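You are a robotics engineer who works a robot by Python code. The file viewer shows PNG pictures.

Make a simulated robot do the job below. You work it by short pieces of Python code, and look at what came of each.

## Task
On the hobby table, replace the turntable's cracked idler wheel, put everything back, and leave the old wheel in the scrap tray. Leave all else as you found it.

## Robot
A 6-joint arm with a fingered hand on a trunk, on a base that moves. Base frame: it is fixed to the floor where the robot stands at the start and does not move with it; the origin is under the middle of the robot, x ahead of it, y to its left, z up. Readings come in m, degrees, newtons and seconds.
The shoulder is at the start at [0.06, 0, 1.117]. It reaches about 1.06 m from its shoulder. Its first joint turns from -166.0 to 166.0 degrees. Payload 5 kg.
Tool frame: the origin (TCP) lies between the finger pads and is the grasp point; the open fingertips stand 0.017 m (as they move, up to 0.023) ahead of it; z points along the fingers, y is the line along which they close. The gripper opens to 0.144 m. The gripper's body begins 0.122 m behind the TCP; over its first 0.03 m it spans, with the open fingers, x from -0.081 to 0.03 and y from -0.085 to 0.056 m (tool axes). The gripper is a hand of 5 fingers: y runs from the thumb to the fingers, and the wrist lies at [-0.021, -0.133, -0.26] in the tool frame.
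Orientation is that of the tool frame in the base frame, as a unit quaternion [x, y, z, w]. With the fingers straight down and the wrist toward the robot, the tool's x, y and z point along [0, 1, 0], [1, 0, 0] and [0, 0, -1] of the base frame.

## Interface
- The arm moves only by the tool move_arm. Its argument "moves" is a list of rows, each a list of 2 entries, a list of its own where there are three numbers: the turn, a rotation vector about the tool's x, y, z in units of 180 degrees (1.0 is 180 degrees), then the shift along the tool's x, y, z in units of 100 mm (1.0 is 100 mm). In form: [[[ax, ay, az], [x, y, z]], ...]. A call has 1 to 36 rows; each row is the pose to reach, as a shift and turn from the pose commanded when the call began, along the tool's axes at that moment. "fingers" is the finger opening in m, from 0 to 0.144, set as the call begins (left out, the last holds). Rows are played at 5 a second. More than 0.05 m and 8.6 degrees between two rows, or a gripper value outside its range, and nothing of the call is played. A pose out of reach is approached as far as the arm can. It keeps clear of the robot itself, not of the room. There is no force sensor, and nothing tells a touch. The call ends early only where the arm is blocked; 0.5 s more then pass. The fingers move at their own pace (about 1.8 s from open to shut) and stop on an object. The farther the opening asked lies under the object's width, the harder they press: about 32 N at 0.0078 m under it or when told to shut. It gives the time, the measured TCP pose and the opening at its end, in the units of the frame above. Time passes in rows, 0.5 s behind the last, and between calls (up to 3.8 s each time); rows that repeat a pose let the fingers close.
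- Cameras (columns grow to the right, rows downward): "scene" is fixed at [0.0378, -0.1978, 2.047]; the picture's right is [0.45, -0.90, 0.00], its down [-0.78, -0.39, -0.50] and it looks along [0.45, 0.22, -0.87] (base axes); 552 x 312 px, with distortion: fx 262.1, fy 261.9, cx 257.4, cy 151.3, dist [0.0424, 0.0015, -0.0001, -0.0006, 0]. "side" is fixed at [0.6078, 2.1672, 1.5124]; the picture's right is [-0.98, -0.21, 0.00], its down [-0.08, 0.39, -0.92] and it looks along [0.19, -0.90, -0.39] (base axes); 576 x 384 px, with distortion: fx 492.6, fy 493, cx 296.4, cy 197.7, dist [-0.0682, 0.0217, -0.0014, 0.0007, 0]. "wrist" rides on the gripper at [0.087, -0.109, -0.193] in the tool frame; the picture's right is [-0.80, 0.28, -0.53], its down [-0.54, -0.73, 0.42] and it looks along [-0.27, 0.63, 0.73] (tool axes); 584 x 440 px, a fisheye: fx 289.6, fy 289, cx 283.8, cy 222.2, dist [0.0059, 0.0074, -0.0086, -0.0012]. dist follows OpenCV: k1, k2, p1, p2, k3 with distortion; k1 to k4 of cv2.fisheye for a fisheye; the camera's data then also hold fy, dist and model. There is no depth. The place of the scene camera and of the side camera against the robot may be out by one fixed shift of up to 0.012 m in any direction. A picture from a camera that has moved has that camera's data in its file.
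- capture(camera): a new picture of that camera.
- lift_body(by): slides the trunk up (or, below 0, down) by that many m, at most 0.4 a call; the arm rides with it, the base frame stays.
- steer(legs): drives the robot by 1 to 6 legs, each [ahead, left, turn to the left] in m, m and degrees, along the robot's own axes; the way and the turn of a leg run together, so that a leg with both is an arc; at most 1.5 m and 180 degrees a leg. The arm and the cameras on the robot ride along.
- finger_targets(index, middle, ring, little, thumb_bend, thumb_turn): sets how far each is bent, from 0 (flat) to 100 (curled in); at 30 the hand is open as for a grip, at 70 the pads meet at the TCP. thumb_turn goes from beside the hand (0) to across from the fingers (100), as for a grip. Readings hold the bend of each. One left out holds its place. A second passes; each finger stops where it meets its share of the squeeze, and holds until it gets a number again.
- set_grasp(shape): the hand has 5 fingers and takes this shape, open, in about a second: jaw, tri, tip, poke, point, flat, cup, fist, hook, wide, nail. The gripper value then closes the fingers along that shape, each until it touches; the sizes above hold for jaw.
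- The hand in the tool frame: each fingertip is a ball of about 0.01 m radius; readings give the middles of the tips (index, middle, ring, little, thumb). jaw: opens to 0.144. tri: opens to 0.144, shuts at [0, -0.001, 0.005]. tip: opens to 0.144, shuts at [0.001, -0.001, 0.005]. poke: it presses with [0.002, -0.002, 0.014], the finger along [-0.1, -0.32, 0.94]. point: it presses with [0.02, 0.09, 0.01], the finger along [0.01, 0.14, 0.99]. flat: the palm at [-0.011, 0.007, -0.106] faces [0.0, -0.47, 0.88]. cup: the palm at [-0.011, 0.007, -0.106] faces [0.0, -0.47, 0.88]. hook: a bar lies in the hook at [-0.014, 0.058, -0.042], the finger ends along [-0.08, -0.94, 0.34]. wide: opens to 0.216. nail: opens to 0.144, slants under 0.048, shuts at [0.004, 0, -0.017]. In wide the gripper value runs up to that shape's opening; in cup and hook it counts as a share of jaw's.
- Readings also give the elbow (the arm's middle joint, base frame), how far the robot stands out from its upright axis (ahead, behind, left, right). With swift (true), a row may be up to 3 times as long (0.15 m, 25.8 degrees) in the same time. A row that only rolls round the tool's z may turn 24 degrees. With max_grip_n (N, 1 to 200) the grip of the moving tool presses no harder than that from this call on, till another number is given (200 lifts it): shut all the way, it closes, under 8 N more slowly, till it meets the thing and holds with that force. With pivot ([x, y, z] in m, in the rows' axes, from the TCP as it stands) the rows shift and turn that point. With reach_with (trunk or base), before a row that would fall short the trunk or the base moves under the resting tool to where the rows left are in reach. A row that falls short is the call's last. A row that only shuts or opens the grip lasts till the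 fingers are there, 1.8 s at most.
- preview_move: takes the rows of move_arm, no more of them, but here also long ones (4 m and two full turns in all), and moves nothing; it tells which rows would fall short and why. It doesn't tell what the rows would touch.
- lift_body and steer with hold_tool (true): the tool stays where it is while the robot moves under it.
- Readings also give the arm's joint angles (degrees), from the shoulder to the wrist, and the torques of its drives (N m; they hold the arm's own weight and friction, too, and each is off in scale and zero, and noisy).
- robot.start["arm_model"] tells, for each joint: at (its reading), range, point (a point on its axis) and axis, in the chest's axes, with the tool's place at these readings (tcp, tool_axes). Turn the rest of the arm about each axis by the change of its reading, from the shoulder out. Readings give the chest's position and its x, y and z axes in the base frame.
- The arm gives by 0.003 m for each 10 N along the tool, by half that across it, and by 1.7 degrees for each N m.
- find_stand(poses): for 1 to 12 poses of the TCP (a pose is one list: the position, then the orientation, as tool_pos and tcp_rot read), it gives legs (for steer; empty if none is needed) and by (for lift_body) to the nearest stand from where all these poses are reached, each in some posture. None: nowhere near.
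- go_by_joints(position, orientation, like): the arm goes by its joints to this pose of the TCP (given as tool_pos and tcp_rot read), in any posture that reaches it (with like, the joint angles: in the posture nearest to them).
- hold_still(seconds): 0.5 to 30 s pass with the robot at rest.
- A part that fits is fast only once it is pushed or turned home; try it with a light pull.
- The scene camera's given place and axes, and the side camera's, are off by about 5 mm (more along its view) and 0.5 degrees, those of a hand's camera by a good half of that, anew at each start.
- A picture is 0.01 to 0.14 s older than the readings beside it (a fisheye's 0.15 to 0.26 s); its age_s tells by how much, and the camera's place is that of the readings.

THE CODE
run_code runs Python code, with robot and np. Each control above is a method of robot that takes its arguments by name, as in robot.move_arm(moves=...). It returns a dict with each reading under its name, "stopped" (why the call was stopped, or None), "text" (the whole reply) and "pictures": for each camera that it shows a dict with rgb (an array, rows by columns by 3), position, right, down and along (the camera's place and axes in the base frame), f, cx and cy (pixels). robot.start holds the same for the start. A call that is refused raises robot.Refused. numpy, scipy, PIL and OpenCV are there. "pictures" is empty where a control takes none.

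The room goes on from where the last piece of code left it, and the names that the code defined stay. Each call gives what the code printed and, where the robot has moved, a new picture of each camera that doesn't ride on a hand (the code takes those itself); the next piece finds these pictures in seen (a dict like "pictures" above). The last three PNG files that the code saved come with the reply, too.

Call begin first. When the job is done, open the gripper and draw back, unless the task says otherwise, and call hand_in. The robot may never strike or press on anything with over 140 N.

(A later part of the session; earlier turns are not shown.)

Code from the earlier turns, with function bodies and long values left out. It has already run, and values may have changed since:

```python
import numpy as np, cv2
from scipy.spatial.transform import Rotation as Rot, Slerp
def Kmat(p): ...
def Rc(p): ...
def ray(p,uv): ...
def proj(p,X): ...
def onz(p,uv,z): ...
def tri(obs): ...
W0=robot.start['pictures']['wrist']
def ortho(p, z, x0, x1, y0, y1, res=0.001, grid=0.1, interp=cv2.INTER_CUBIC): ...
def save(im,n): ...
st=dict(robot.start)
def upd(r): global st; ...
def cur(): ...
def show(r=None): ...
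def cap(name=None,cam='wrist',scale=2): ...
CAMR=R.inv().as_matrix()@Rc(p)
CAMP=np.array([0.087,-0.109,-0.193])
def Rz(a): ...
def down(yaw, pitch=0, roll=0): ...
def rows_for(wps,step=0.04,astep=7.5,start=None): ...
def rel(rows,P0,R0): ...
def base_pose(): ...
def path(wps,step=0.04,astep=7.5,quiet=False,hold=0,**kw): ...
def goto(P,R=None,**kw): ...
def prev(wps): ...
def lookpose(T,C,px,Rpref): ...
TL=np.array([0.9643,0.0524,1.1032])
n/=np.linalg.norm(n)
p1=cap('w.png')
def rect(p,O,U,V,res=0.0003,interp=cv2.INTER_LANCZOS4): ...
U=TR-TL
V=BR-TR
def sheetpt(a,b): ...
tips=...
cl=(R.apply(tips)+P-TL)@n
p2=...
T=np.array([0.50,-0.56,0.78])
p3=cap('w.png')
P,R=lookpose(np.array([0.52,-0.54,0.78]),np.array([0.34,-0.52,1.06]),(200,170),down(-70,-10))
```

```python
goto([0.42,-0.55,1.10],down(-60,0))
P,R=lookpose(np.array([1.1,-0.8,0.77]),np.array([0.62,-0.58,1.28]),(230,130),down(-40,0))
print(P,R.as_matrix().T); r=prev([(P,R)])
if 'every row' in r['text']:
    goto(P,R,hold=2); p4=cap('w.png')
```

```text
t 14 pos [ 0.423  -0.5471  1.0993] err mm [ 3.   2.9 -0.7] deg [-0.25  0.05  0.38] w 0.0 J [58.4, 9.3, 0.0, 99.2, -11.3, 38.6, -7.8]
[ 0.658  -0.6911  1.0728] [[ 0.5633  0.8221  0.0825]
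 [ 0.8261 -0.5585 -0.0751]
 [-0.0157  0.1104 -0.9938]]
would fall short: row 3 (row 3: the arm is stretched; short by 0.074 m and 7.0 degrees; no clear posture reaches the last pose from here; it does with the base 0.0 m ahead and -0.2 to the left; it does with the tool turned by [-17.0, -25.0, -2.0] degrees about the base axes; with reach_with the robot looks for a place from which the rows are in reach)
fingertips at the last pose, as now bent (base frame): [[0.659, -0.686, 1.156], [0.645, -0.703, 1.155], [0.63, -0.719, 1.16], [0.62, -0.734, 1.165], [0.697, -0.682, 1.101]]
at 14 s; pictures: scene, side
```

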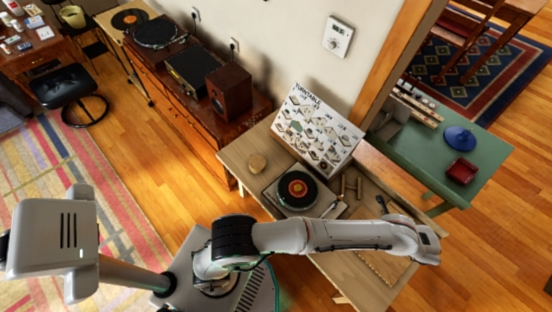

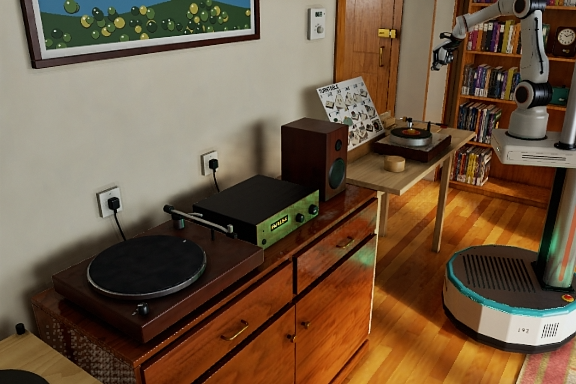

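```python
P,R=lookpose(np.array([1.1,-0.8,0.77]),np.array([0.55,-0.50,1.25]),(230,130),down(-50,15))
print(P,R.as_matrix().T); r=prev([(P,R)])
if 'every row' in r['text']:
    goto(P,R,hold=2); p4=cap('w.png')
```

```text
[ 0.6005 -0.6233  1.0527] [[ 0.6148  0.781   0.1101]
 [ 0.7828 -0.6213  0.0361]
 [ 0.0965  0.064  -0.9933]]
every row is in reach
fingertips at the last pose, as now bent (base frame): [[0.593, -0.615, 1.135], [0.578, -0.631, 1.133], [0.561, -0.645, 1.137], [0.55, -0.659, 1.141], [0.636, -0.616, 1.084]]
t 16 pos [ 0.6031 -0.6203  1.0535] err mm [2.6 3.  0.8] deg [0.2  0.16 0.14] w 0.0 J [55.3, 41.5, 0.0, 59.4, 9.7, 51.0, -40.2]
at 16 s; pictures: scene, side, w.png
```

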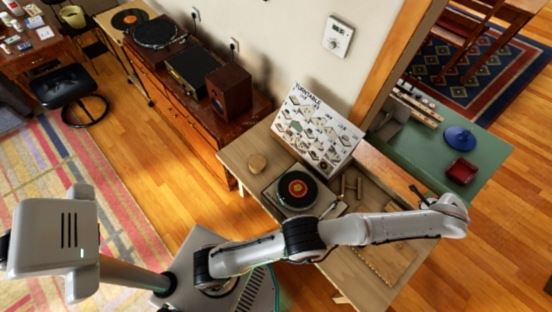

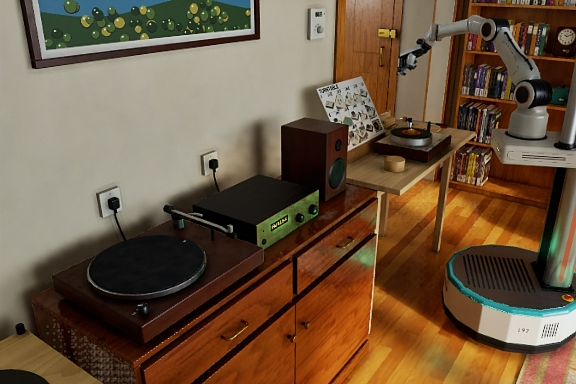

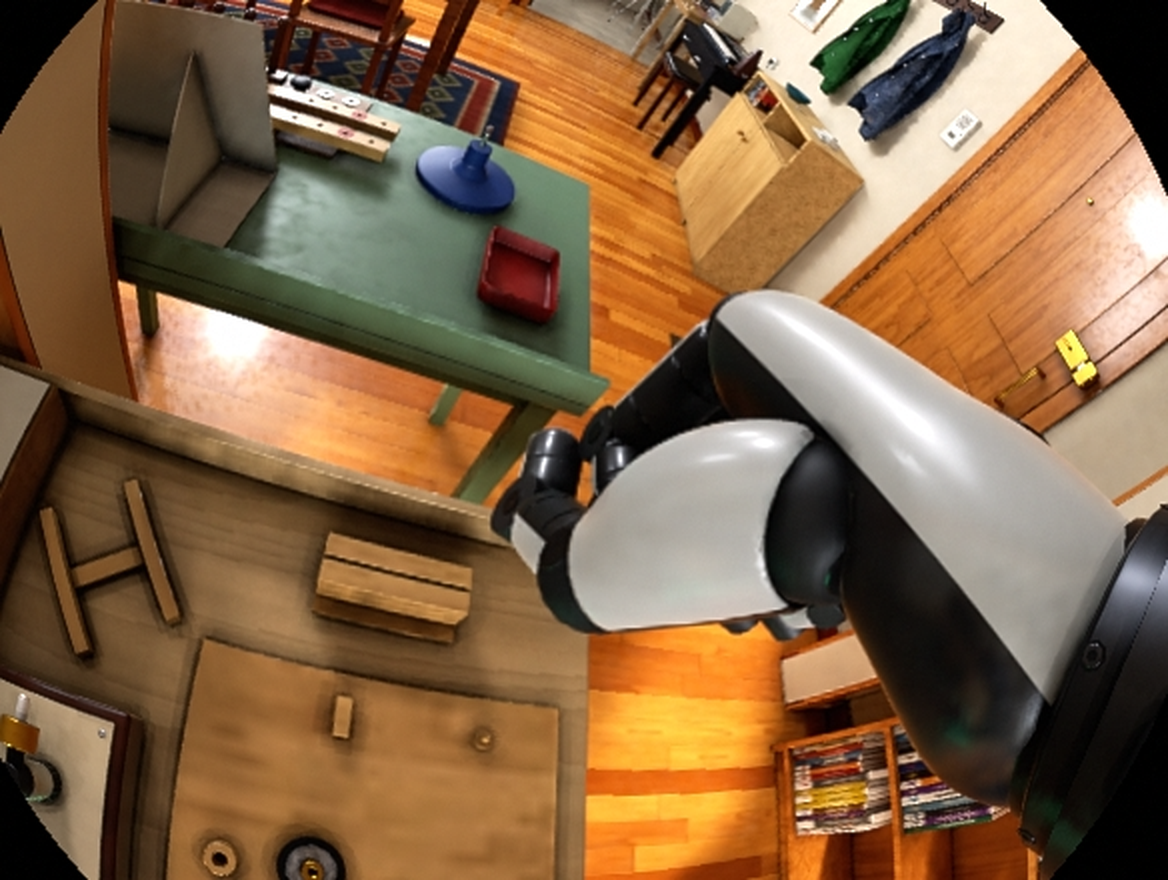

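```python
views=[]
def snap(name=None,tag=''):
    p=cap(name); p['tcp']=cur(); p['tag']=tag; p['J']=st['joint angles']; views.append(p); return p
for q in (p1,p2,p3,p4): pass
C0=np.array([0.545,-0.16,0.88])
goto([0.45,-0.35,1.08],down(-40,0),quiet=True)
cands=[(C0+[0.0,0.0,0.36],(190,210),down(-22,-25)),
       (C0+[-0.15,0.10,0.30],(190,170),down(-30,0)),
       (C0+[-0.05,0.22,0.28],(200,170),down(-75,0)),
       (C0+[-0.18,-0.12,0.30],(200,170),down(20,0)),
       (C0+[-0.30,0.12,0.16],(200,150),down(-35,15))]
poses=[]
for C,px,Rp in cands:
    P,R=lookpose(C0,C,px,Rp); poses.append((P,R)); print(P,R.as_matrix().T.round(2).tolist(),(R.apply(tips)+P)[:,2].min()); prev([(P,R)])
```

```text
[ 0.5005 -0.2411  1.0206] [[0.37, 0.93, -0.02], [0.78, -0.33, -0.53], [-0.5, 0.18, -0.85]] 1.003084035868714
every row is in reach
fingertips at the last pose, as now bent (base frame): [[0.539, -0.244, 1.093], [0.53, -0.264, 1.095], [0.522, -0.283, 1.104], [0.519, -0.3, 1.109], [0.545, -0.226, 1.029]]
[ 0.4027 -0.1973  0.9856] [[0.55, 0.83, -0.11], [0.82, -0.56, -0.13], [-0.17, -0.02, -0.98]] 0.9901835011123937
every row is in reach
fingertips at the last pose, as now bent (base frame): [[0.415, -0.183, 1.066], [0.402, -0.2, 1.068], [0.388, -0.215, 1.078], [0.38, -0.229, 1.086], [0.444, -0.186, 1.005]]
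[ 0.4174 -0.0642  0.9722] [[0.98, 0.2, -0.07], [0.2, -0.98, -0.02], [-0.07, 0.0, -1.0]] 0.9853516673067252
every row is in reach
fingertips at the last pose, as now bent (base frame): [[0.43, -0.053, 1.052], [0.408, -0.055, 1.054], [0.387, -0.056, 1.062], [0.371, -0.059, 1.07], [0.452, -0.081, 0.996]]
[ 0.4801 -0.3148  0.9745] [[-0.39, 0.92, 0.05], [0.92, 0.39, -0.08], [-0.1, 0.02, -1.0]] 0.9824276867400236
every row is in reach
fingertips at the last pose, as now bent (base frame): [[0.479, -0.31, 1.057], [0.485, -0.331, 1.056], [0.49, -0.352, 1.062], [0.498, -0.368, 1.067], [0.496, -0.278, 1.0]]
[ 0.3504 -0.1932  0.8912] [[0.51, 0.86, 0.06], [0.8, -0.49, 0.34], [0.32, -0.13, -0.94]] 0.8773348142811771
would fall short: row 2, 3 (row 2: joint 3 at its end (1 is at the shoulder); short by 0.06 m and 5.0 degrees; no clear posture reaches the last pose from here; it does with the base 0.071 m ahead and 0.071 to the left and the trunk moved by -0.3; with reach_with the robot looks for a place from which the rows are in reach)
fingertips at the last pose, as now bent (base frame): [[0.323, -0.17, 0.965], [0.31, -0.188, 0.963], [0.294, -0.204, 0.967], [0.283, -0.218, 0.972], [0.377, -0.176, 0.926]]
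at 19 s; pictures: scene, side
```

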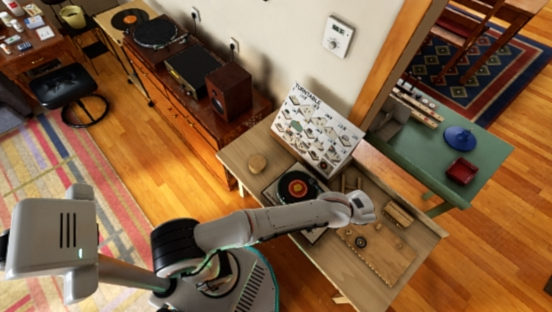

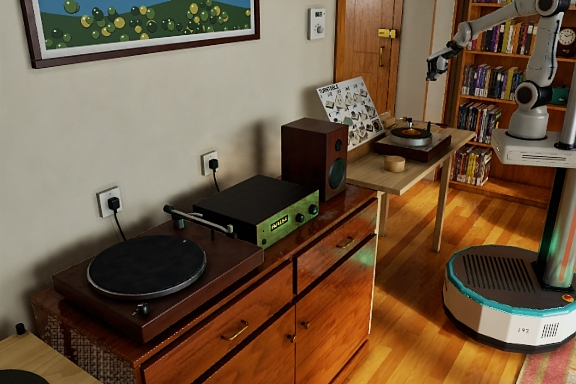

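```python
for i in (3,0,1,2):
    P,R=poses[i]
    goto(P,R,hold=2)
    upd(robot.hold_still(seconds=1.0)); print('  after',np.round((cur()[0]-P)*1000,1),st['robot x, y, heading'],st['chest position'])
    snap('v%d.png'%i,'tt%d'%i)
```

```text
t 22 pos [ 0.4812 -0.3125  0.9749] err mm [1.1 2.3 0.4] deg [-0.17 -0.05  0.08] w 0.0 J [49.6, 14.6, 0.0, 109.6, 23.1, 63.4, -112.9]
  after [ 1.6  0.8 -1.3] [0.0031, 0.0023, -0.2] [0.0141, -0.0137, 1.1195]
t 25 pos [ 0.503  -0.2409  1.0208] err mm [2.5 0.2 0.2] deg [-0.36 -0.2   0.14] w 0.0 J [29.1, 12.9, 0.0, 101.3, -20.6, 70.2, -26.1]
  after [2.5 0.2 0.1] [0.0031, 0.0023, -0.2] [0.014, -0.0132, 1.1183]
t 27 pos [ 0.4033 -0.1988  0.987 ] err mm [ 0.6 -1.5  1.4] deg [-0.11 -0.29  0.13] w 0.0 J [25.6, -19.9, 0.0, 143.9, -29.6, 32.2, 14.6]
  after [ 0.8 -1.7  1.4] [0.0031, 0.0023, -0.2] [0.0136, -0.0139, 1.1184]
t 31 pos [ 0.4185 -0.0608  0.9709] err mm [ 1.1  3.4 -1.3] deg [-0.31 -0.29  0.13] w 0.0 J [-14.4, -8.5, 0.0, 139.1, -63.3, 73.9, 95.7]
  after [ 1.   3.3 -1.4] [0.0031, 0.0023, -0.2] [0.0138, -0.0135, 1.1184]
at 32 s; pictures: scene, side, v0.png, v1.png, v2.png
```

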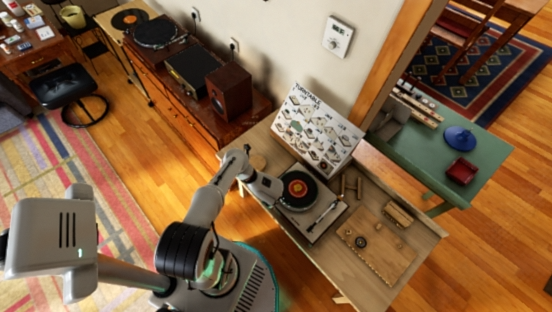

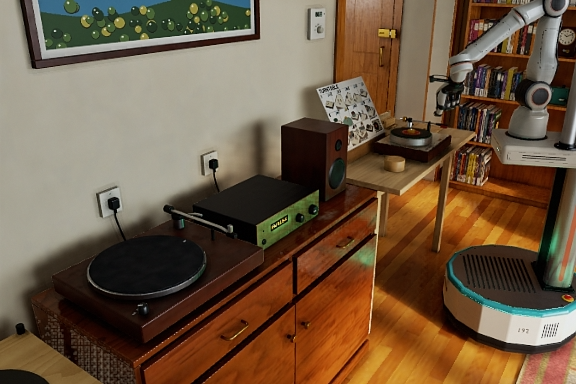

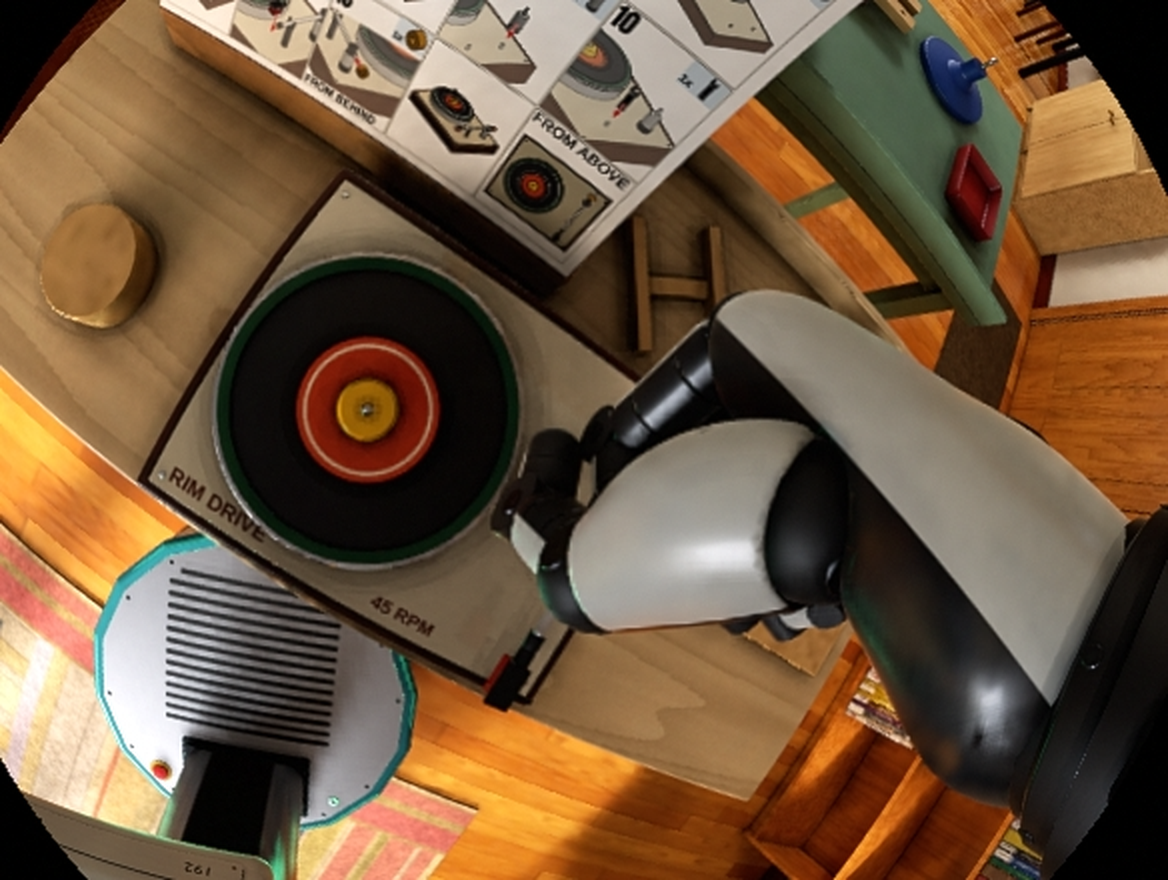

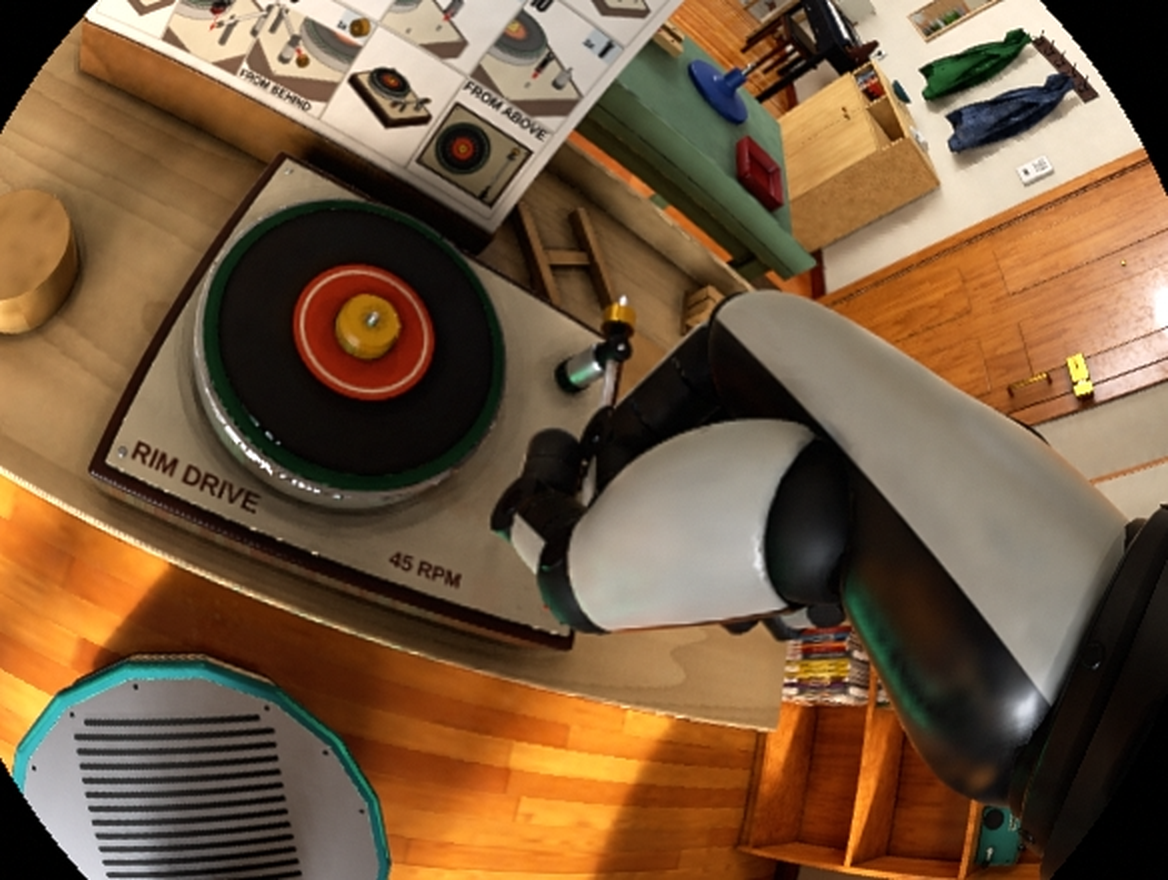

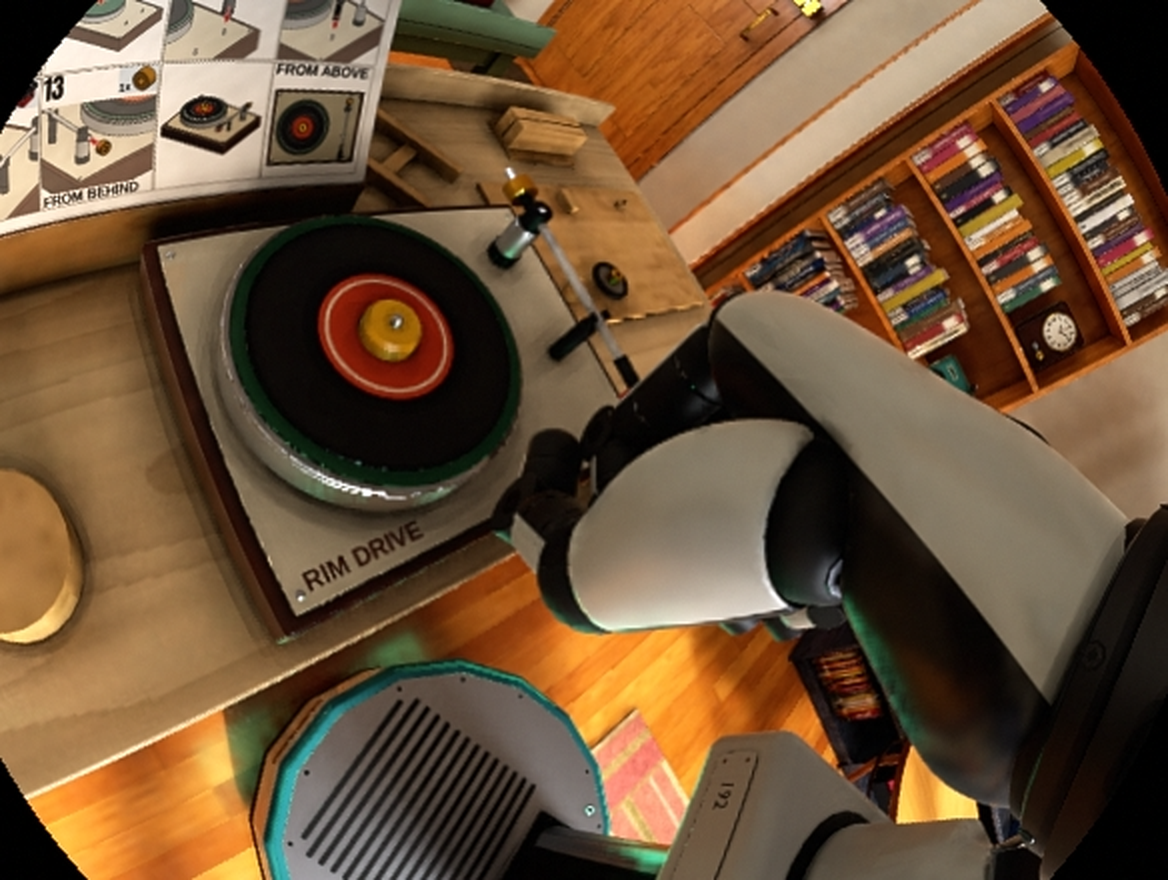

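```python
for v in views:
    P,R=v['tcp']; print(R.inv().apply(v['position']-P), np.degrees((Rot.from_matrix(R.inv().as_matrix()@Rc(v))*Rot.from_matrix(CAMR).inv()).as_rotvec()))
print(robot.capture(camera='wrist').keys())
for i in range(2):
    q=cap(); print(q['position'],q['along'])
import os; print(os.listdir('.'))
```

```text
[ 0.0877 -0.1093 -0.1944] [-0.1178  0.0909  0.1008]
[ 0.0873 -0.1095 -0.193 ] [0.1174 0.2336 0.163 ]
[ 0.0887 -0.1097 -0.193 ] [ 0.1274 -0.0825  0.0954]
[ 0.0863 -0.1095 -0.1952] [0.0336 0.0767 0.0715]
dict_keys(['stopped', 'text', 'taken', 'pictures'])
[0.4941 0.0648 1.1605] [-0.1848 -0.6723 -0.7169]
[0.4941 0.0648 1.1605] [-0.1848 -0.6723 -0.7169]
['now.json', '.link', '.new', 'a.png', 'v0.png', '.mark', 'v1.png', 'w.png', 'v2.png', '.shown', 'v3.png', 'printed.txt', 'pics']
at 32 s; pictures: none, as the robot has not moved
```

```python
from scipy.optimize import least_squares
from scipy.sparse import lil_matrix
# nominal mount from many pictures
sift=cv2.SIFT_create(nfeatures=4000,contrastThreshold=0.02)
def handmask():
    m=np.full((440,584),255,np.uint8)
    cv2.fillPoly(m,[np.array([(235,250),(265,205),(345,150),(365,135),(410,145),(584,250),(584,440),(490,440),(450,390),(420,330),(290,330),(250,300)])],0)
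    yy,xx=np.mgrid[:440,:584]; m[np.hypot(xx-283.8,yy-222.2)>305]=0
    return m
HM=handmask()
def feats(p,mask=None):
    g=cv2.cvtColor(p['rgb'],cv2.COLOR_RGB2GRAY); g=cv2.resize(g,None,fx=2,fy=2,interpolation=cv2.INTER_CUBIC)
    m=cv2.resize(HM if mask is None else mask,None,fx=2,fy=2,interpolation=cv2.INTER_NEAREST)
    k,d=sift.detectAndCompute(g,m)
    uv=(np.array([x.pt for x in k])-0.25+0.5)/2-0.5
    d=np.sqrt(d/d.sum(1,keepdims=True))
    p['uv']=uv;p['des']=d.astype(np.float32);p['rays']=ray(p,uv)
def match(a,b,tol=0.012):
    t=b['position']-a['position']; t=t/np.linalg.norm(t)
    na=np.cross(t,a['rays']); na/=np.linalg.norm(na,axis=1)[:,None]
    E=np.abs(na@b['rays'].T)
    D=np.sqrt(np.maximum(2-2*a['des']@b['des'].T,0))
    D2=np.where(E<tol,D,9)
    j=D2.argmin(1); i2=D2.argmin(0); s=np.partition(D,1,axis=1)
    out=[]
    for i in range(len(j)):
        d=D2[i,j[i]]
        other=s[i,1] if d<=s[i,0] else s[i,0]
        if i2[j[i]]==i and d<0.45 and d<0.85*other: out.append((i,j[i]))
    return out
allv=[p1,p2,p3,p4]+views
for v in allv: feats(v)
def tracks(vs):
    par={}
    def f(x):
        while par.setdefault(x,x)!=x: x=par[x]
        return x
    for a in range(len(vs)):
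        for b in range(a+1,len(vs)):
            if np.linalg.norm(vs[a]['position']-vs[b]['position'])<0.02: continue
            for i,j in match(vs[a],vs[b]): par[f((a,i))]=f((b,j))
    g={}
    for x in list(par): g.setdefault(f(x),[]).append(x)
    out=[]
    for t in g.values():
        if len({a for a,_ in t})!=len(t): continue
        X,e=tri([(vs[a],vs[a]['uv'][i]) for a,i in t])
        if np.abs(e).max()<5 and all((X-vs[a]['position'])@vs[a]['rays'][i]>0.1 for a,i in t) and np.linalg.norm(X)<5 and np.hypot(X[0],X[1])>0.34: out.append((X,t))
    return out
tk=tracks(allv); print(len(tk),np.bincount([len(t) for _,t in tk]),np.bincount([a for _,t in tk for a,_ in t]))
```

```text
2103 [   0    0 1437  417  150   76   23] [1165  837  267  368  583  672  828  523]
at 32 s; pictures: none, as the robot has not moved
```

```python
def projc(Xc):
    r=np.hypot(Xc[:,0],Xc[:,1]); th=np.arctan2(r,Xc[:,2]); k=W0['dist']
    td=th*(1+k[0]*th**2+k[1]*th**4+k[2]*th**6+k[3]*th**8); s=td/np.maximum(r,1e-9)
    return np.c_[W0['cx']+W0['f']*Xc[:,0]*s,W0['cy']+W0['fy']*Xc[:,1]*s]
def ortho_R(M): return Rot.from_matrix(M)
# nominal mount
MR=Rot.concatenate([v['tcp'][1].inv()*ortho_R(Rc(v)) for v in views]+[Rot.from_matrix(CAMR)]).mean()
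MP=CAMP.copy()
def prior(v):
    Rr=ortho_R(Rc(v)); Pp=np.array(v['position'])
    if 'tcp' in v:
        P,R=v['tcp']; Rr=Rot.concatenate([Rr,R*MR]).mean(); Pp=(Pp+P+R.apply(MP))/2
    return Pp,Rr
def BA(vs,tk,iters=8,he0=np.zeros(6),sp=0.0008,sr=0.0017,hep=(0.003,0.006),verbose=True):
    pr=[prior(v) for v in vs]; nv=len(vs)
    ov=np.array([a for _,t in tk for a,_ in t]); op=np.array([k for k,(_,t) in enumerate(tk) for _ in t]); ouv=np.array([vs[a]['uv'][i] for _,t in tk for a,i in t])
    X=np.array([x for x,_ in tk]); c=np.tile(he0,(nv,1)).astype(float); he=he0.copy()
    P0=np.array([p for p,_ in pr]); R0=Rot.concatenate([r for _,r in pr])
    def res(c,X):
        Pc=P0+R0.apply(c[:,:3]); Rm=(R0*Rot.from_rotvec(c[:,3:])).as_matrix()
        return projc(np.einsum('nij,ni->nj',Rm[ov],X[op]-Pc[ov]))-ouv
    for it in range(iters):
        r=res(c,X); e=np.linalg.norm(r,axis=1); w=1/(1+(e/(1.5 if it<2 else 0.5))**2)/0.4**2
        Jc=np.stack([(res(c+1e-6*np.eye(6)[k],X)-r)/1e-6 for k in range(6)],2)
        Jx=np.stack([(res(c,X+1e-6*np.eye(3)[k])-r)/1e-6 for k in range(3)],2)
        Vv=np.zeros((len(X),3,3));gx=np.zeros((len(X),3));Wm=np.zeros((len(X),nv*6,3))
        np.add.at(Vv,op,np.einsum('n,nia,nib->nab',w,Jx,Jx)); np.add.at(gx,op,np.einsum('n,nia,ni->na',w,Jx,r))
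        Uu=np.zeros((nv,6,6));gc=np.zeros((nv,6))
        np.add.at(Uu,ov,np.einsum('n,nia,nib->nab',w,Jc,Jc)); np.add.at(gc,ov,np.einsum('n,nia,ni->na',w,Jc,r))
        Wn=np.einsum('n,nia,nib->nab',w,Jc,Jx)
        for k in range(6): Wm[op,ov*6+k]=Wn[:,k]
        Vi=np.linalg.inv(Vv+np.eye(3)*10)
        H=np.zeros((nv*6+6,nv*6+6));g=np.zeros(nv*6+6)
        for a in range(nv): H[a*6:a*6+6,a*6:a*6+6]=Uu[a]
        WV=np.einsum('nab,nbc->nac',Wm,Vi)
        H[:nv*6,:nv*6]-=WV.transpose(1,0,2).reshape(nv*6,-1)@Wm.transpose(1,0,2).reshape(nv*6,-1).T
        g[:nv*6]=gc.ravel()-np.einsum('nac,nc->a',WV,gx)
        for a in range(nv):
            s=1.0 if 'tcp' in vs[a] else 1.6
            L=np.diag([1/(sp*s)**2]*3+[1/(sr*s)**2]*3); d=c[a]-he; sl=slice(a*6,a*6+6); h=slice(nv*6,nv*6+6)
            H[sl,sl]+=L;H[h,h]+=L;H[sl,h]-=L;H[h,sl]-=L; g[sl]+=L@d; g[h]-=L@d
        L=np.diag([1/hep[0]**2]*3+[1/hep[1]**2]*3); H[h,h]+=L; g[h]+=L@(he-he0)
        dx=-np.linalg.solve(H,g); dc=dx[:nv*6]
        X=X-np.einsum('nab,nb->na',Vi,gx+np.einsum('nab,a->nb',Wm,dc)); c=c+dc.reshape(nv,6); he=he+dx[nv*6:]
    e=np.linalg.norm(res(c,X),axis=1); sd=np.sqrt(np.diag(np.linalg.inv(H)))[-6:]
    if verbose:
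        print('median px',np.median(e),'he mm',he[:3]*1000,'deg',np.degrees(he[3:]),'sd',sd[:3]*1000,np.degrees(sd[3:]))
        print(np.c_[(c-he)[:,:3]*1000,np.degrees((c-he)[:,3:])].round(2))
    out=[]
    for a,v in enumerate(vs):
        q=dict(v); Rm=(R0[a]*Rot.from_rotvec(c[a,3:])).as_matrix(); q['position']=P0[a]+R0[a].apply(c[a,:3]); q['right'],q['down'],q['along']=Rm.T; out.append(q)
    return he,out,X,e
he,cv_,Xs,e=BA(allv,tk)
```

```text
median px 0.1328220133050936 he mm [0.6249 0.0461 3.6839] deg [-0.084   0.2865 -0.3189] sd [0.8613 0.7766 1.2091] [0.0787 0.0738 0.0833]
[[ 0.26  1.62  0.08  0.1  -0.09 -0.  ]
 [-0.05  0.58  1.05 -0.35 -0.1  -0.16]
 [ 0.45  0.87 -0.19 -0.03 -0.06 -0.02]
 [ 0.42 -1.47  0.63 -0.07 -0.1  -0.05]
 [ 0.02 -0.65 -0.04  0.05  0.06  0.01]
 [ 0.19  0.24 -0.32  0.01  0.01  0.03]
 [-0.45  0.09  0.06  0.1   0.06  0.03]
 [-0.13 -0.3  -0.05 -0.03  0.04 -0.  ]]
at 32 s; pictures: none, as the robot has not moved
```

```python
from scipy.ndimage import map_coordinates, gaussian_filter
def samp(p,X,ch=None):
    uv=proj(p,X); im=p['rgb'].astype(float)
    return np.stack([map_coordinates(im[...,k],[uv[:,1],uv[:,0]],order=1,mode='nearest') for k in range(3)],-1),uv
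def edgepts(p,c,r,win=0.003,wv=None,n=90,mask=None,arc=None,minc=12):
    out=[]
    rs=np.linspace(-win,win,41)
    for a in (np.linspace(0,2*np.pi,n,endpoint=False) if arc is None else np.radians(np.linspace(arc[0],arc[1],n))):
        d=np.array([np.cos(a),np.sin(a),0]); X=c+(r+rs)[:,None]*d
        s,uv=samp(p,X)
        u,v=np.round(uv[20]).astype(int)
        if not(2<u<p['rgb'].shape[1]-3 and 2<v<p['rgb'].shape[0]-3): continue
        if mask is not None and mask[v,u]==0: continue
        g=gaussian_filter(s@np.array(wv,float),2,order=1,mode='nearest')
        k=g.argmax()
        if 2<k<38 and g[k]*10>minc:
            gg=np.maximum(g-0.6*g[k],0); lo=k;hi=k
            while lo>0 and gg[lo-1]>0: lo-=1
            while hi<40 and gg[hi+1]>0: hi+=1
            rr=(gg[lo:hi+1]@rs[lo:hi+1])/gg[lo:hi+1].sum()
            out.append(proj(p,c+(r+rr)*d))
    return np.array(out).reshape(-1,2)
def fitcircle(vs,c,r,wv,win=0.004,fixz=False,fixr=False,mask='hm',it=3,minc=12,verbose=True,arc=None):
    c=np.array(c,float)
    for k in range(it):
        E=[edgepts(v,c,r,win if k==0 else win*0.6,wv,mask=(v.get('mask',HM) if mask=='hm' else mask),minc=minc,arc=arc) for v in vs]
        def res(x):
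            z=c[2] if fixz else x[2]; rr=r if fixr else x[3]
            return np.concatenate([np.linalg.norm(onz(v,e,z)[:,:2]-x[:2],axis=1)-rr for v,e in zip(vs,E) if len(e)]+[1e-3*(x[2:]-[c[2],r])])*1000
        s=least_squares(res,np.r_[c,r],loss='cauchy',f_scale=0.3,x_scale=0.001)
        c=np.r_[s.x[:2],c[2] if fixz else s.x[2]]; r=r if fixr else s.x[3]
    if verbose: print('c',c,'r %.4f'%r,'n',[len(e) for e in E],'mad mm %.2f'%np.median(np.abs(s.fun)))
    return c,r
tv=[cv_[0]]+cv_[4:]
sp,er=tri([(cv_[5],(367/2-.25,409/2-.25)),(cv_[6],(374/2-.25,319/2-.25)),(cv_[7],(396/2-.25,322/2-.25)),(cv_[0],(501/2-.25,685/2-.25))]);print('spindle tip',sp,er)
lab=fitcircle(tv,[sp[0],sp[1],sp[2]-0.02],0.044,(-1,0,0),win=0.008,it=4)
rec=fitcircle(tv,lab[0],0.0875,(-1,2,0),win=0.004,minc=5)
for nm,obs in dict(scrFL=[(5,(161,476)),(6,(123,453)),(7,(301,597)),(0,(275,841))],scrBL=[(5,(345,195)),(6,(290,172)),(7,(170,256)),(0,(354,498)),(1,(356,683))],scrBR=[(2,(121,364)),(3,(102,734)),(1,(720,739))]).items():
    print(nm,tri([(cv_[i],np.array(u)/2-.25) for i,u in obs]))
# heights from feature points
for nm,(x0,x1,y0,y1) in dict(table_left=(0.55,0.8,0.12,0.3),board=(0.42,0.6,-0.7,-0.5),tablefront=(0.25,0.38,-0.65,-0.4)).items():
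    m=(Xs[:,0]>x0)&(Xs[:,0]<x1)&(Xs[:,1]>y0)&(Xs[:,1]<y1)&(Xs[:,2]>0.7); print(nm,np.sort(Xs[m,2]).round(3))
```

```text
spindle tip [ 0.551  -0.1544  0.8948] [array([0.2, 0.3]), array([-0.6,  0.2]), array([ 0.2, -0.2]), array([-0. , -0.5])]
c [ 0.5514 -0.1542  0.8816] r 0.0440 n [89, 89, 90, 90, 89] mad mm 0.11
c [ 0.5515 -0.1542  0.8808] r 0.0873 n [70, 90, 84, 90, 90] mad mm 0.22
scrFL (array([ 0.4793, -0.0175,  0.8398]), [array([ 0.3, -0.5]), array([-0.6,  0.3]), array([ 0.2, -0.8]), array([-0.2,  0.8])])
scrBL (array([ 0.6949, -0.1003,  0.8394]), [array([0.4, 0.4]), array([-0.6, -0.3]), array([ 0.6, -0.2]), array([-0.1,  0. ]), array([-0.3, -0.3])])
scrBR (array([ 0.5864, -0.3851,  0.84  ]), [array([-0.2,  1. ]), array([ 0.4, -0.2]), array([ 0.1, -0.4])])
table_left []
board [0.784 0.786 0.786 0.786 0.789 0.789 0.792 0.795 0.799 0.799 0.801 0.811]
tablefront [0.777 0.78 ]
at 32 s; pictures: none, as the robot has not moved
```

```python
def vcam(p,T,width,N=900,up=(0,0,1),aspect=1.0):
    o=np.array(p['position']); a=np.array(T)-o; d=np.linalg.norm(a); a/=d
    r=np.cross(a,up); r/=np.linalg.norm(r); dn=np.cross(a,r); f=N*d/width; M=int(N*aspect)
    u,v=np.meshgrid(np.arange(N)-N/2,np.arange(M)-M/2)
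    X=o+a+u.ravel()[:,None]*r/f+v.ravel()[:,None]*dn/f
    uv=proj(p,X).astype(np.float32)
    im=cv2.remap(p['rgb'],uv[:,0].reshape(u.shape),uv[:,1].reshape(u.shape),cv2.INTER_LANCZOS4)
    return dict(rgb=np.ascontiguousarray(im),position=o,right=r,down=dn,along=a,f=f,fy=f,cx=N/2,cy=M/2,dist=np.zeros(5),model='radial')
def gam(im,g=0.7): return (255*(im/255.)**g).astype(np.uint8)
def circ(c,r,n=72): a=np.linspace(0,2*np.pi,n,endpoint=False); return np.array(c)+r*np.c_[np.cos(a),np.sin(a),0*a]
def dots(q,X,col=(0,255,255),rad=1):
    for u in proj(q,np.array(X).reshape(-1,3)): cv2.circle(q['rgb'],(int(round(u[0])),int(round(u[1]))),rad,col,-1)
CX=np.array([0.5514,-0.1542,0])
mat=fitcircle(tv,CX+[0,0,0.879],0.094,(2,-1,1),win=0.003,minc=5)
ims=[]
for i in (4,7):
    q=vcam(cv_[i],CX+[0,0,0.87],0.26,800); q['rgb']=gam(q['rgb'])
    dots(q,circ(CX+[0,0,0.877],0.0975,36)); dots(q,circ(CX+[0,0,0.847],0.0975,36),(255,0,255)); ims.append(q['rgb'])
save(np.hstack(ims),'a.png')
```

```text
c [ 0.5513 -0.1543  0.8795] r 0.0957 n [70, 90, 81, 90, 89] mad mm 0.31
at 32 s; pictures: a.png
```

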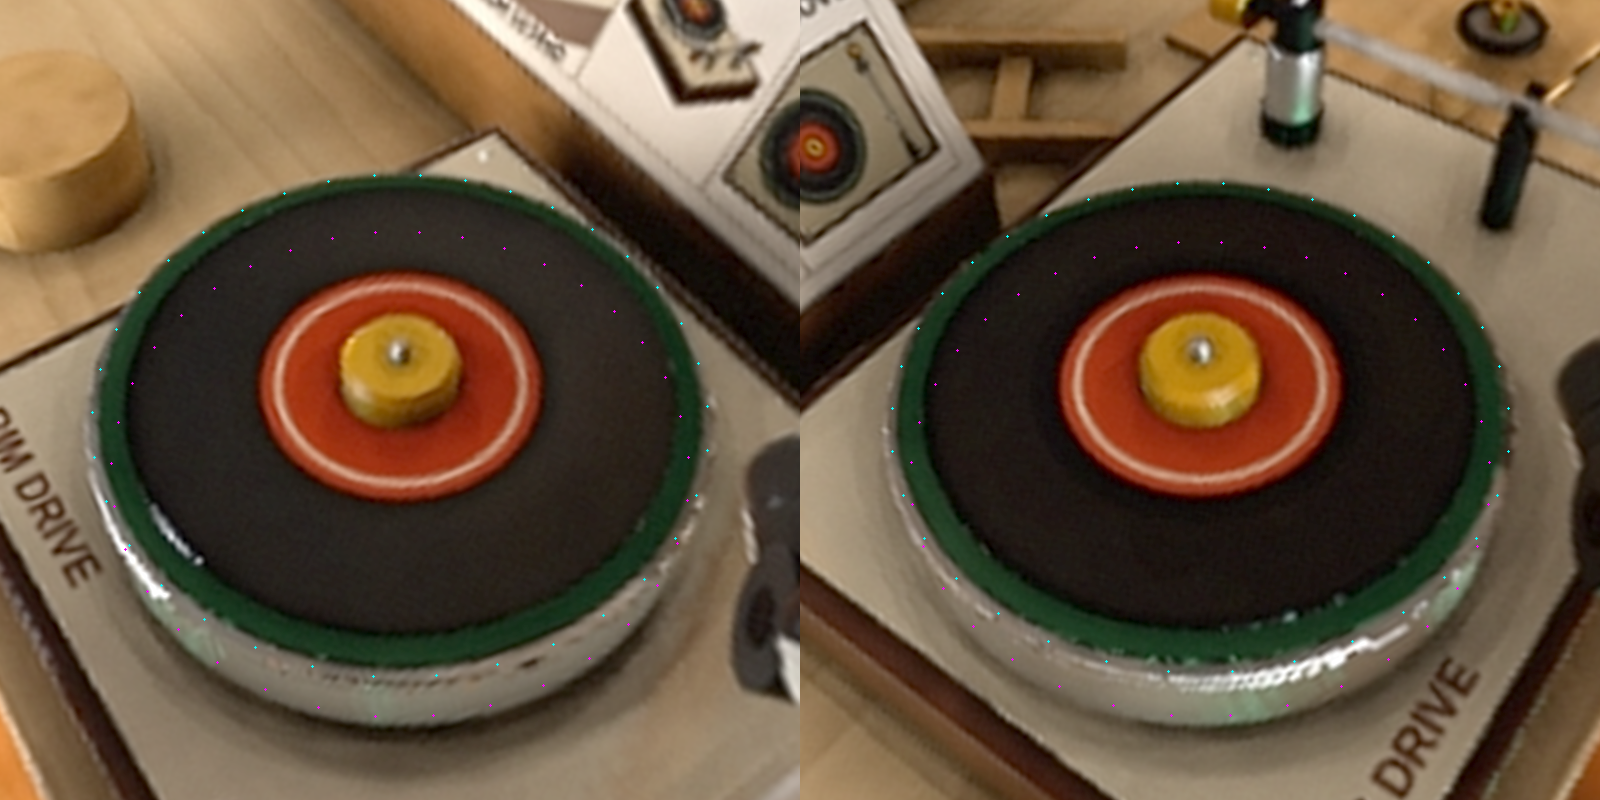

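```python
goto([0.50,0.0,1.05],down(-30,0))
r=upd(robot.set_grasp(shape='wide')); print(st['width'],st['bend'],'\n',np.array(st['fingertips']))
for w in (0.216,0.205,0.195,0.18,0.16):
    r=goto(base_pose()[0],fingers=w,hold=3,quiet=True); print(w,st['width'],st['bend'],'\n',np.array(st['fingertips']))
r=goto(base_pose()[0],fingers=0.216,hold=5,quiet=True)
p=cap('w.png')
```

```text
t 34 pos [0.5    0.0044 1.0487] err mm [ 0.   4.4 -1.3] deg [ 0.02 -0.26  0.16] w 0.0 J [-12.5, -19.0, 0.0, 136.5, -52.8, 46.4, 56.8]
0.2057 [15.0, 17.0, 18.0, 8.0, 0.0, 100.0] 
 [[ 0.0096  0.115  -0.0242]
 [-0.0162  0.1136 -0.0225]
 [-0.0388  0.1076 -0.0233]
 [-0.0654  0.1032 -0.0448]
 [ 0.005  -0.1164 -0.0187]]
0.216 0.2159 [13.0, 15.0, 12.0, 0.0, 0.0, 100.0] 
 [[ 0.0074  0.1184 -0.0251]
 [-0.0161  0.1185 -0.0243]
 [-0.0392  0.1191 -0.0288]
 [-0.0664  0.1121 -0.0572]
 [-0.0001 -0.12   -0.0229]]
0.205 0.204 [17.0, 18.0, 15.0, 2.0, 0.0, 100.0] 
 [[ 0.0072  0.1121 -0.0181]
 [-0.0156  0.1119 -0.0176]
 [-0.0387  0.1125 -0.0236]
 [-0.064   0.1068 -0.0495]
 [ 0.     -0.1131 -0.0189]]
0.195 0.1948 [20.0, 20.0, 18.0, 6.0, 0.0, 100.0] 
 [[ 0.0076  0.1056 -0.0139]
 [-0.0165  0.1081 -0.0133]
 [-0.0395  0.1087 -0.0179]
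 [-0.0626  0.1044 -0.0453]
 [ 0.0003 -0.1074 -0.0129]]
0.18 0.1792 [24.0, 23.0, 22.0, 14.0, 0.0, 100.0] 
 [[ 0.0078  0.0998 -0.0071]
 [-0.0165  0.1003 -0.0073]
 [-0.039   0.101  -0.0106]
 [-0.0615  0.0975 -0.04  ]
 [ 0.0007 -0.1017 -0.009 ]]
0.16 0.16 [28.0, 27.0, 26.0, 24.0, 17.0, 97.0] 
 [[ 0.0073  0.0902  0.0004]
 [-0.0152  0.0903  0.0011]
 [-0.0387  0.0915 -0.0036]
 [-0.0612  0.0874 -0.0313]
 [-0.0009 -0.0915 -0.0024]]
at 44 s; pictures: scene, side, w.png
```

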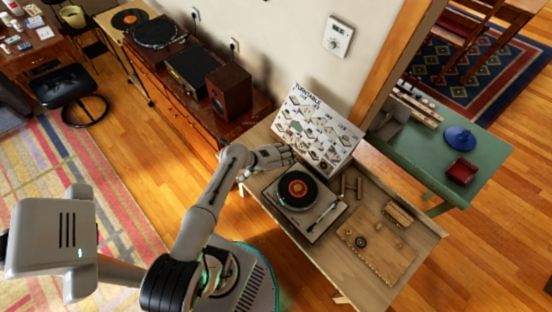

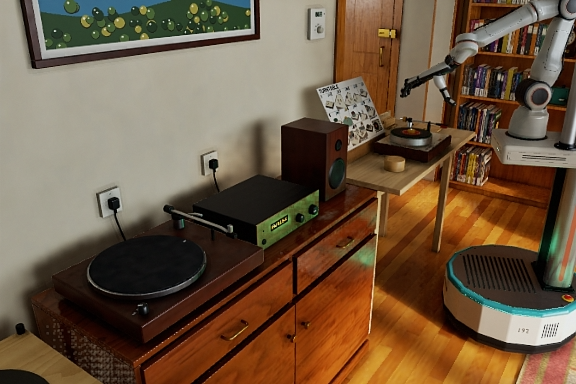

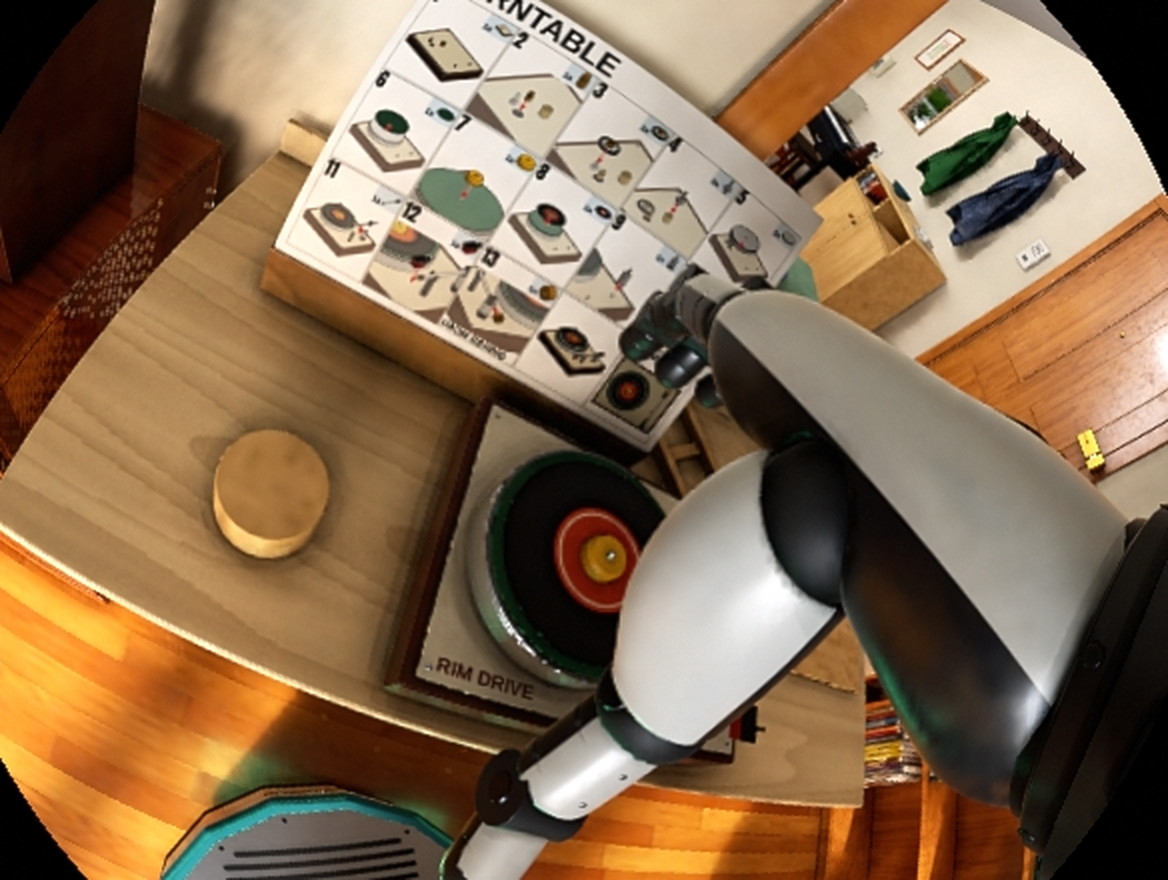

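```python
P,R=cur()
q=vcam(seen['side'],P+R.apply([0,0,-0.08]),0.4,900); q['rgb']=gam(q['rgb'],0.6)
dots(q,P+R.apply(st['fingertips']),rad=3)
save(q['rgb'],'a.png')
am=robot.start['arm_model']
AX=np.array(am['axis']);PT=np.array(am['point']);AT=np.array(am['at']);RG=np.array(am['range']);IDX=[0,1,3,4,5,6]
def fk(J,chest=None,full=False):
    Rr=np.eye(3);t=np.zeros(3);pts=[]
    for i in IDX:
        pts.append(Rr@PT[i]+t)
        Ri=Rot.from_rotvec(AX[i]/np.linalg.norm(AX[i])*np.radians(J[i]-AT[i])).as_matrix()
        t=t+Rr@(PT[i]-Ri@PT[i]); Rr=Rr@Ri
    cp=np.array(st['chest position']) if chest is None else chest[0]; ca=(np.array(st['chest axes']).T if chest is None else chest[1])
    P=cp+ca@(Rr@am['tcp']+t); R=Rot.from_matrix(ca@Rr@np.array(am['tool_axes']).T)
    return (P,R,[cp+ca@x for x in pts]) if full else (P,R)
def ik(P,R,J0=None,chest=None):
    J0=np.array(st['joint angles'] if J0 is None else J0,float)
    def f(x):
        J=np.zeros(7);J[IDX]=x;p,r=fk(J,chest); return np.r_[p-P,0.3*(r*R.inv()).as_rotvec()]
    s=least_squares(f,np.clip(J0[IDX],RG[IDX,0]+.1,RG[IDX,1]-.1),bounds=(RG[IDX,0],RG[IDX,1]),xtol=1e-6,ftol=1e-8)
    J=np.zeros(7);J[IDX]=s.x; return J,np.linalg.norm(s.fun),np.linalg.svd(s.jac*57.3)[1][-1]
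print(fk(st['joint angles'])[0],P)
```

```text
[0.4879 0.0132 1.0518] [0.5001 0.0044 1.0484]
at 44 s; pictures: a.png
```

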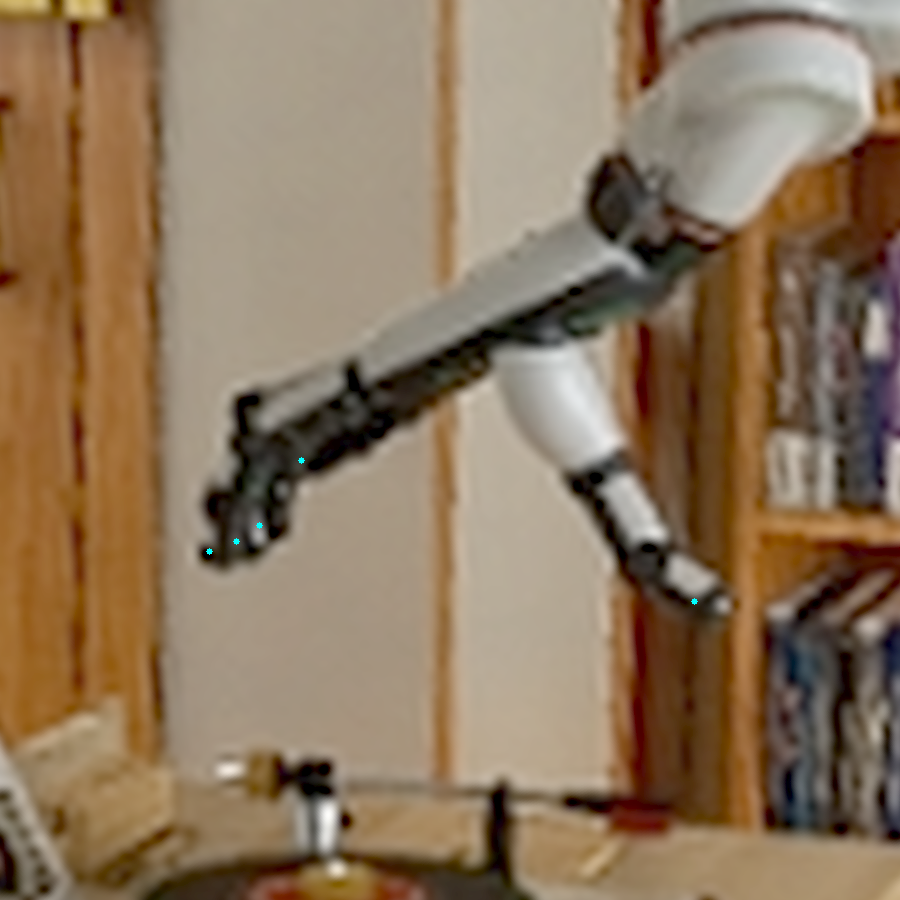

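```python
Rv=down(-63.5,0,115); print(Rv.as_matrix().T)
Pv=np.array([0.45,0.0,1.68])
wps=[(np.array([0.5,0.0,1.3]),down(-50,0,20)),(np.array([0.5,0.0,1.55]),down(-63.5,0,70)),(Pv,Rv)]
r=prev(wps)
J=None
for P_,R_ in rows_for(wps,0.1,20):
    J,e,s=ik(P_,R_,J); print(J.round(0),round(e,4),round(s,3))
```

```text
[[-0.3782 -0.1886  0.9063]
 [ 0.4462 -0.8949  0.    ]
 [ 0.8111  0.4044  0.4226]]
would fall short: row 5, 6, 7, 8, 9 (row 5: the arm would meet the robot's body; short by 0.077 m and 16.0 degrees; the last pose is in reach with the trunk moved by -0.25 m; with reach_with the robot looks for a place from which the rows are in reach)
fingertips at the last pose, as now bent (base frame): [[0.478, -0.114, 1.677], [0.489, -0.109, 1.654], [0.494, -0.108, 1.631], [0.479, -0.106, 1.597], [0.377, 0.101, 1.669]]
[ -9. -23.   0. 129. -45.  54.  49.] 0.0 0.085
[ -8. -27.   0. 121. -44.  64.  47.] 0.0 0.089
[ -7. -28.   0. 111. -44.  74.  48.] 0.0 0.092
[ -4. -34.   0. 109. -37.  67.  55.] 0.0 0.071
[ -2. -38.   0. 107. -32.  59.  66.] 0.0 0.054
[ -3. -41.   0. 106. -35.  51.  85.] 0.0 0.043
[ -2. -46.   0. 112. -34.  36. 101.] 0.0 0.029
[ -4. -49.   0. 117. -53.  24. 133.] 0.0 0.022
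[ -7. -50.   0. 118. -85.  22. 172.] 0.0136 0.032
at 44 s; pictures: scene, side
```

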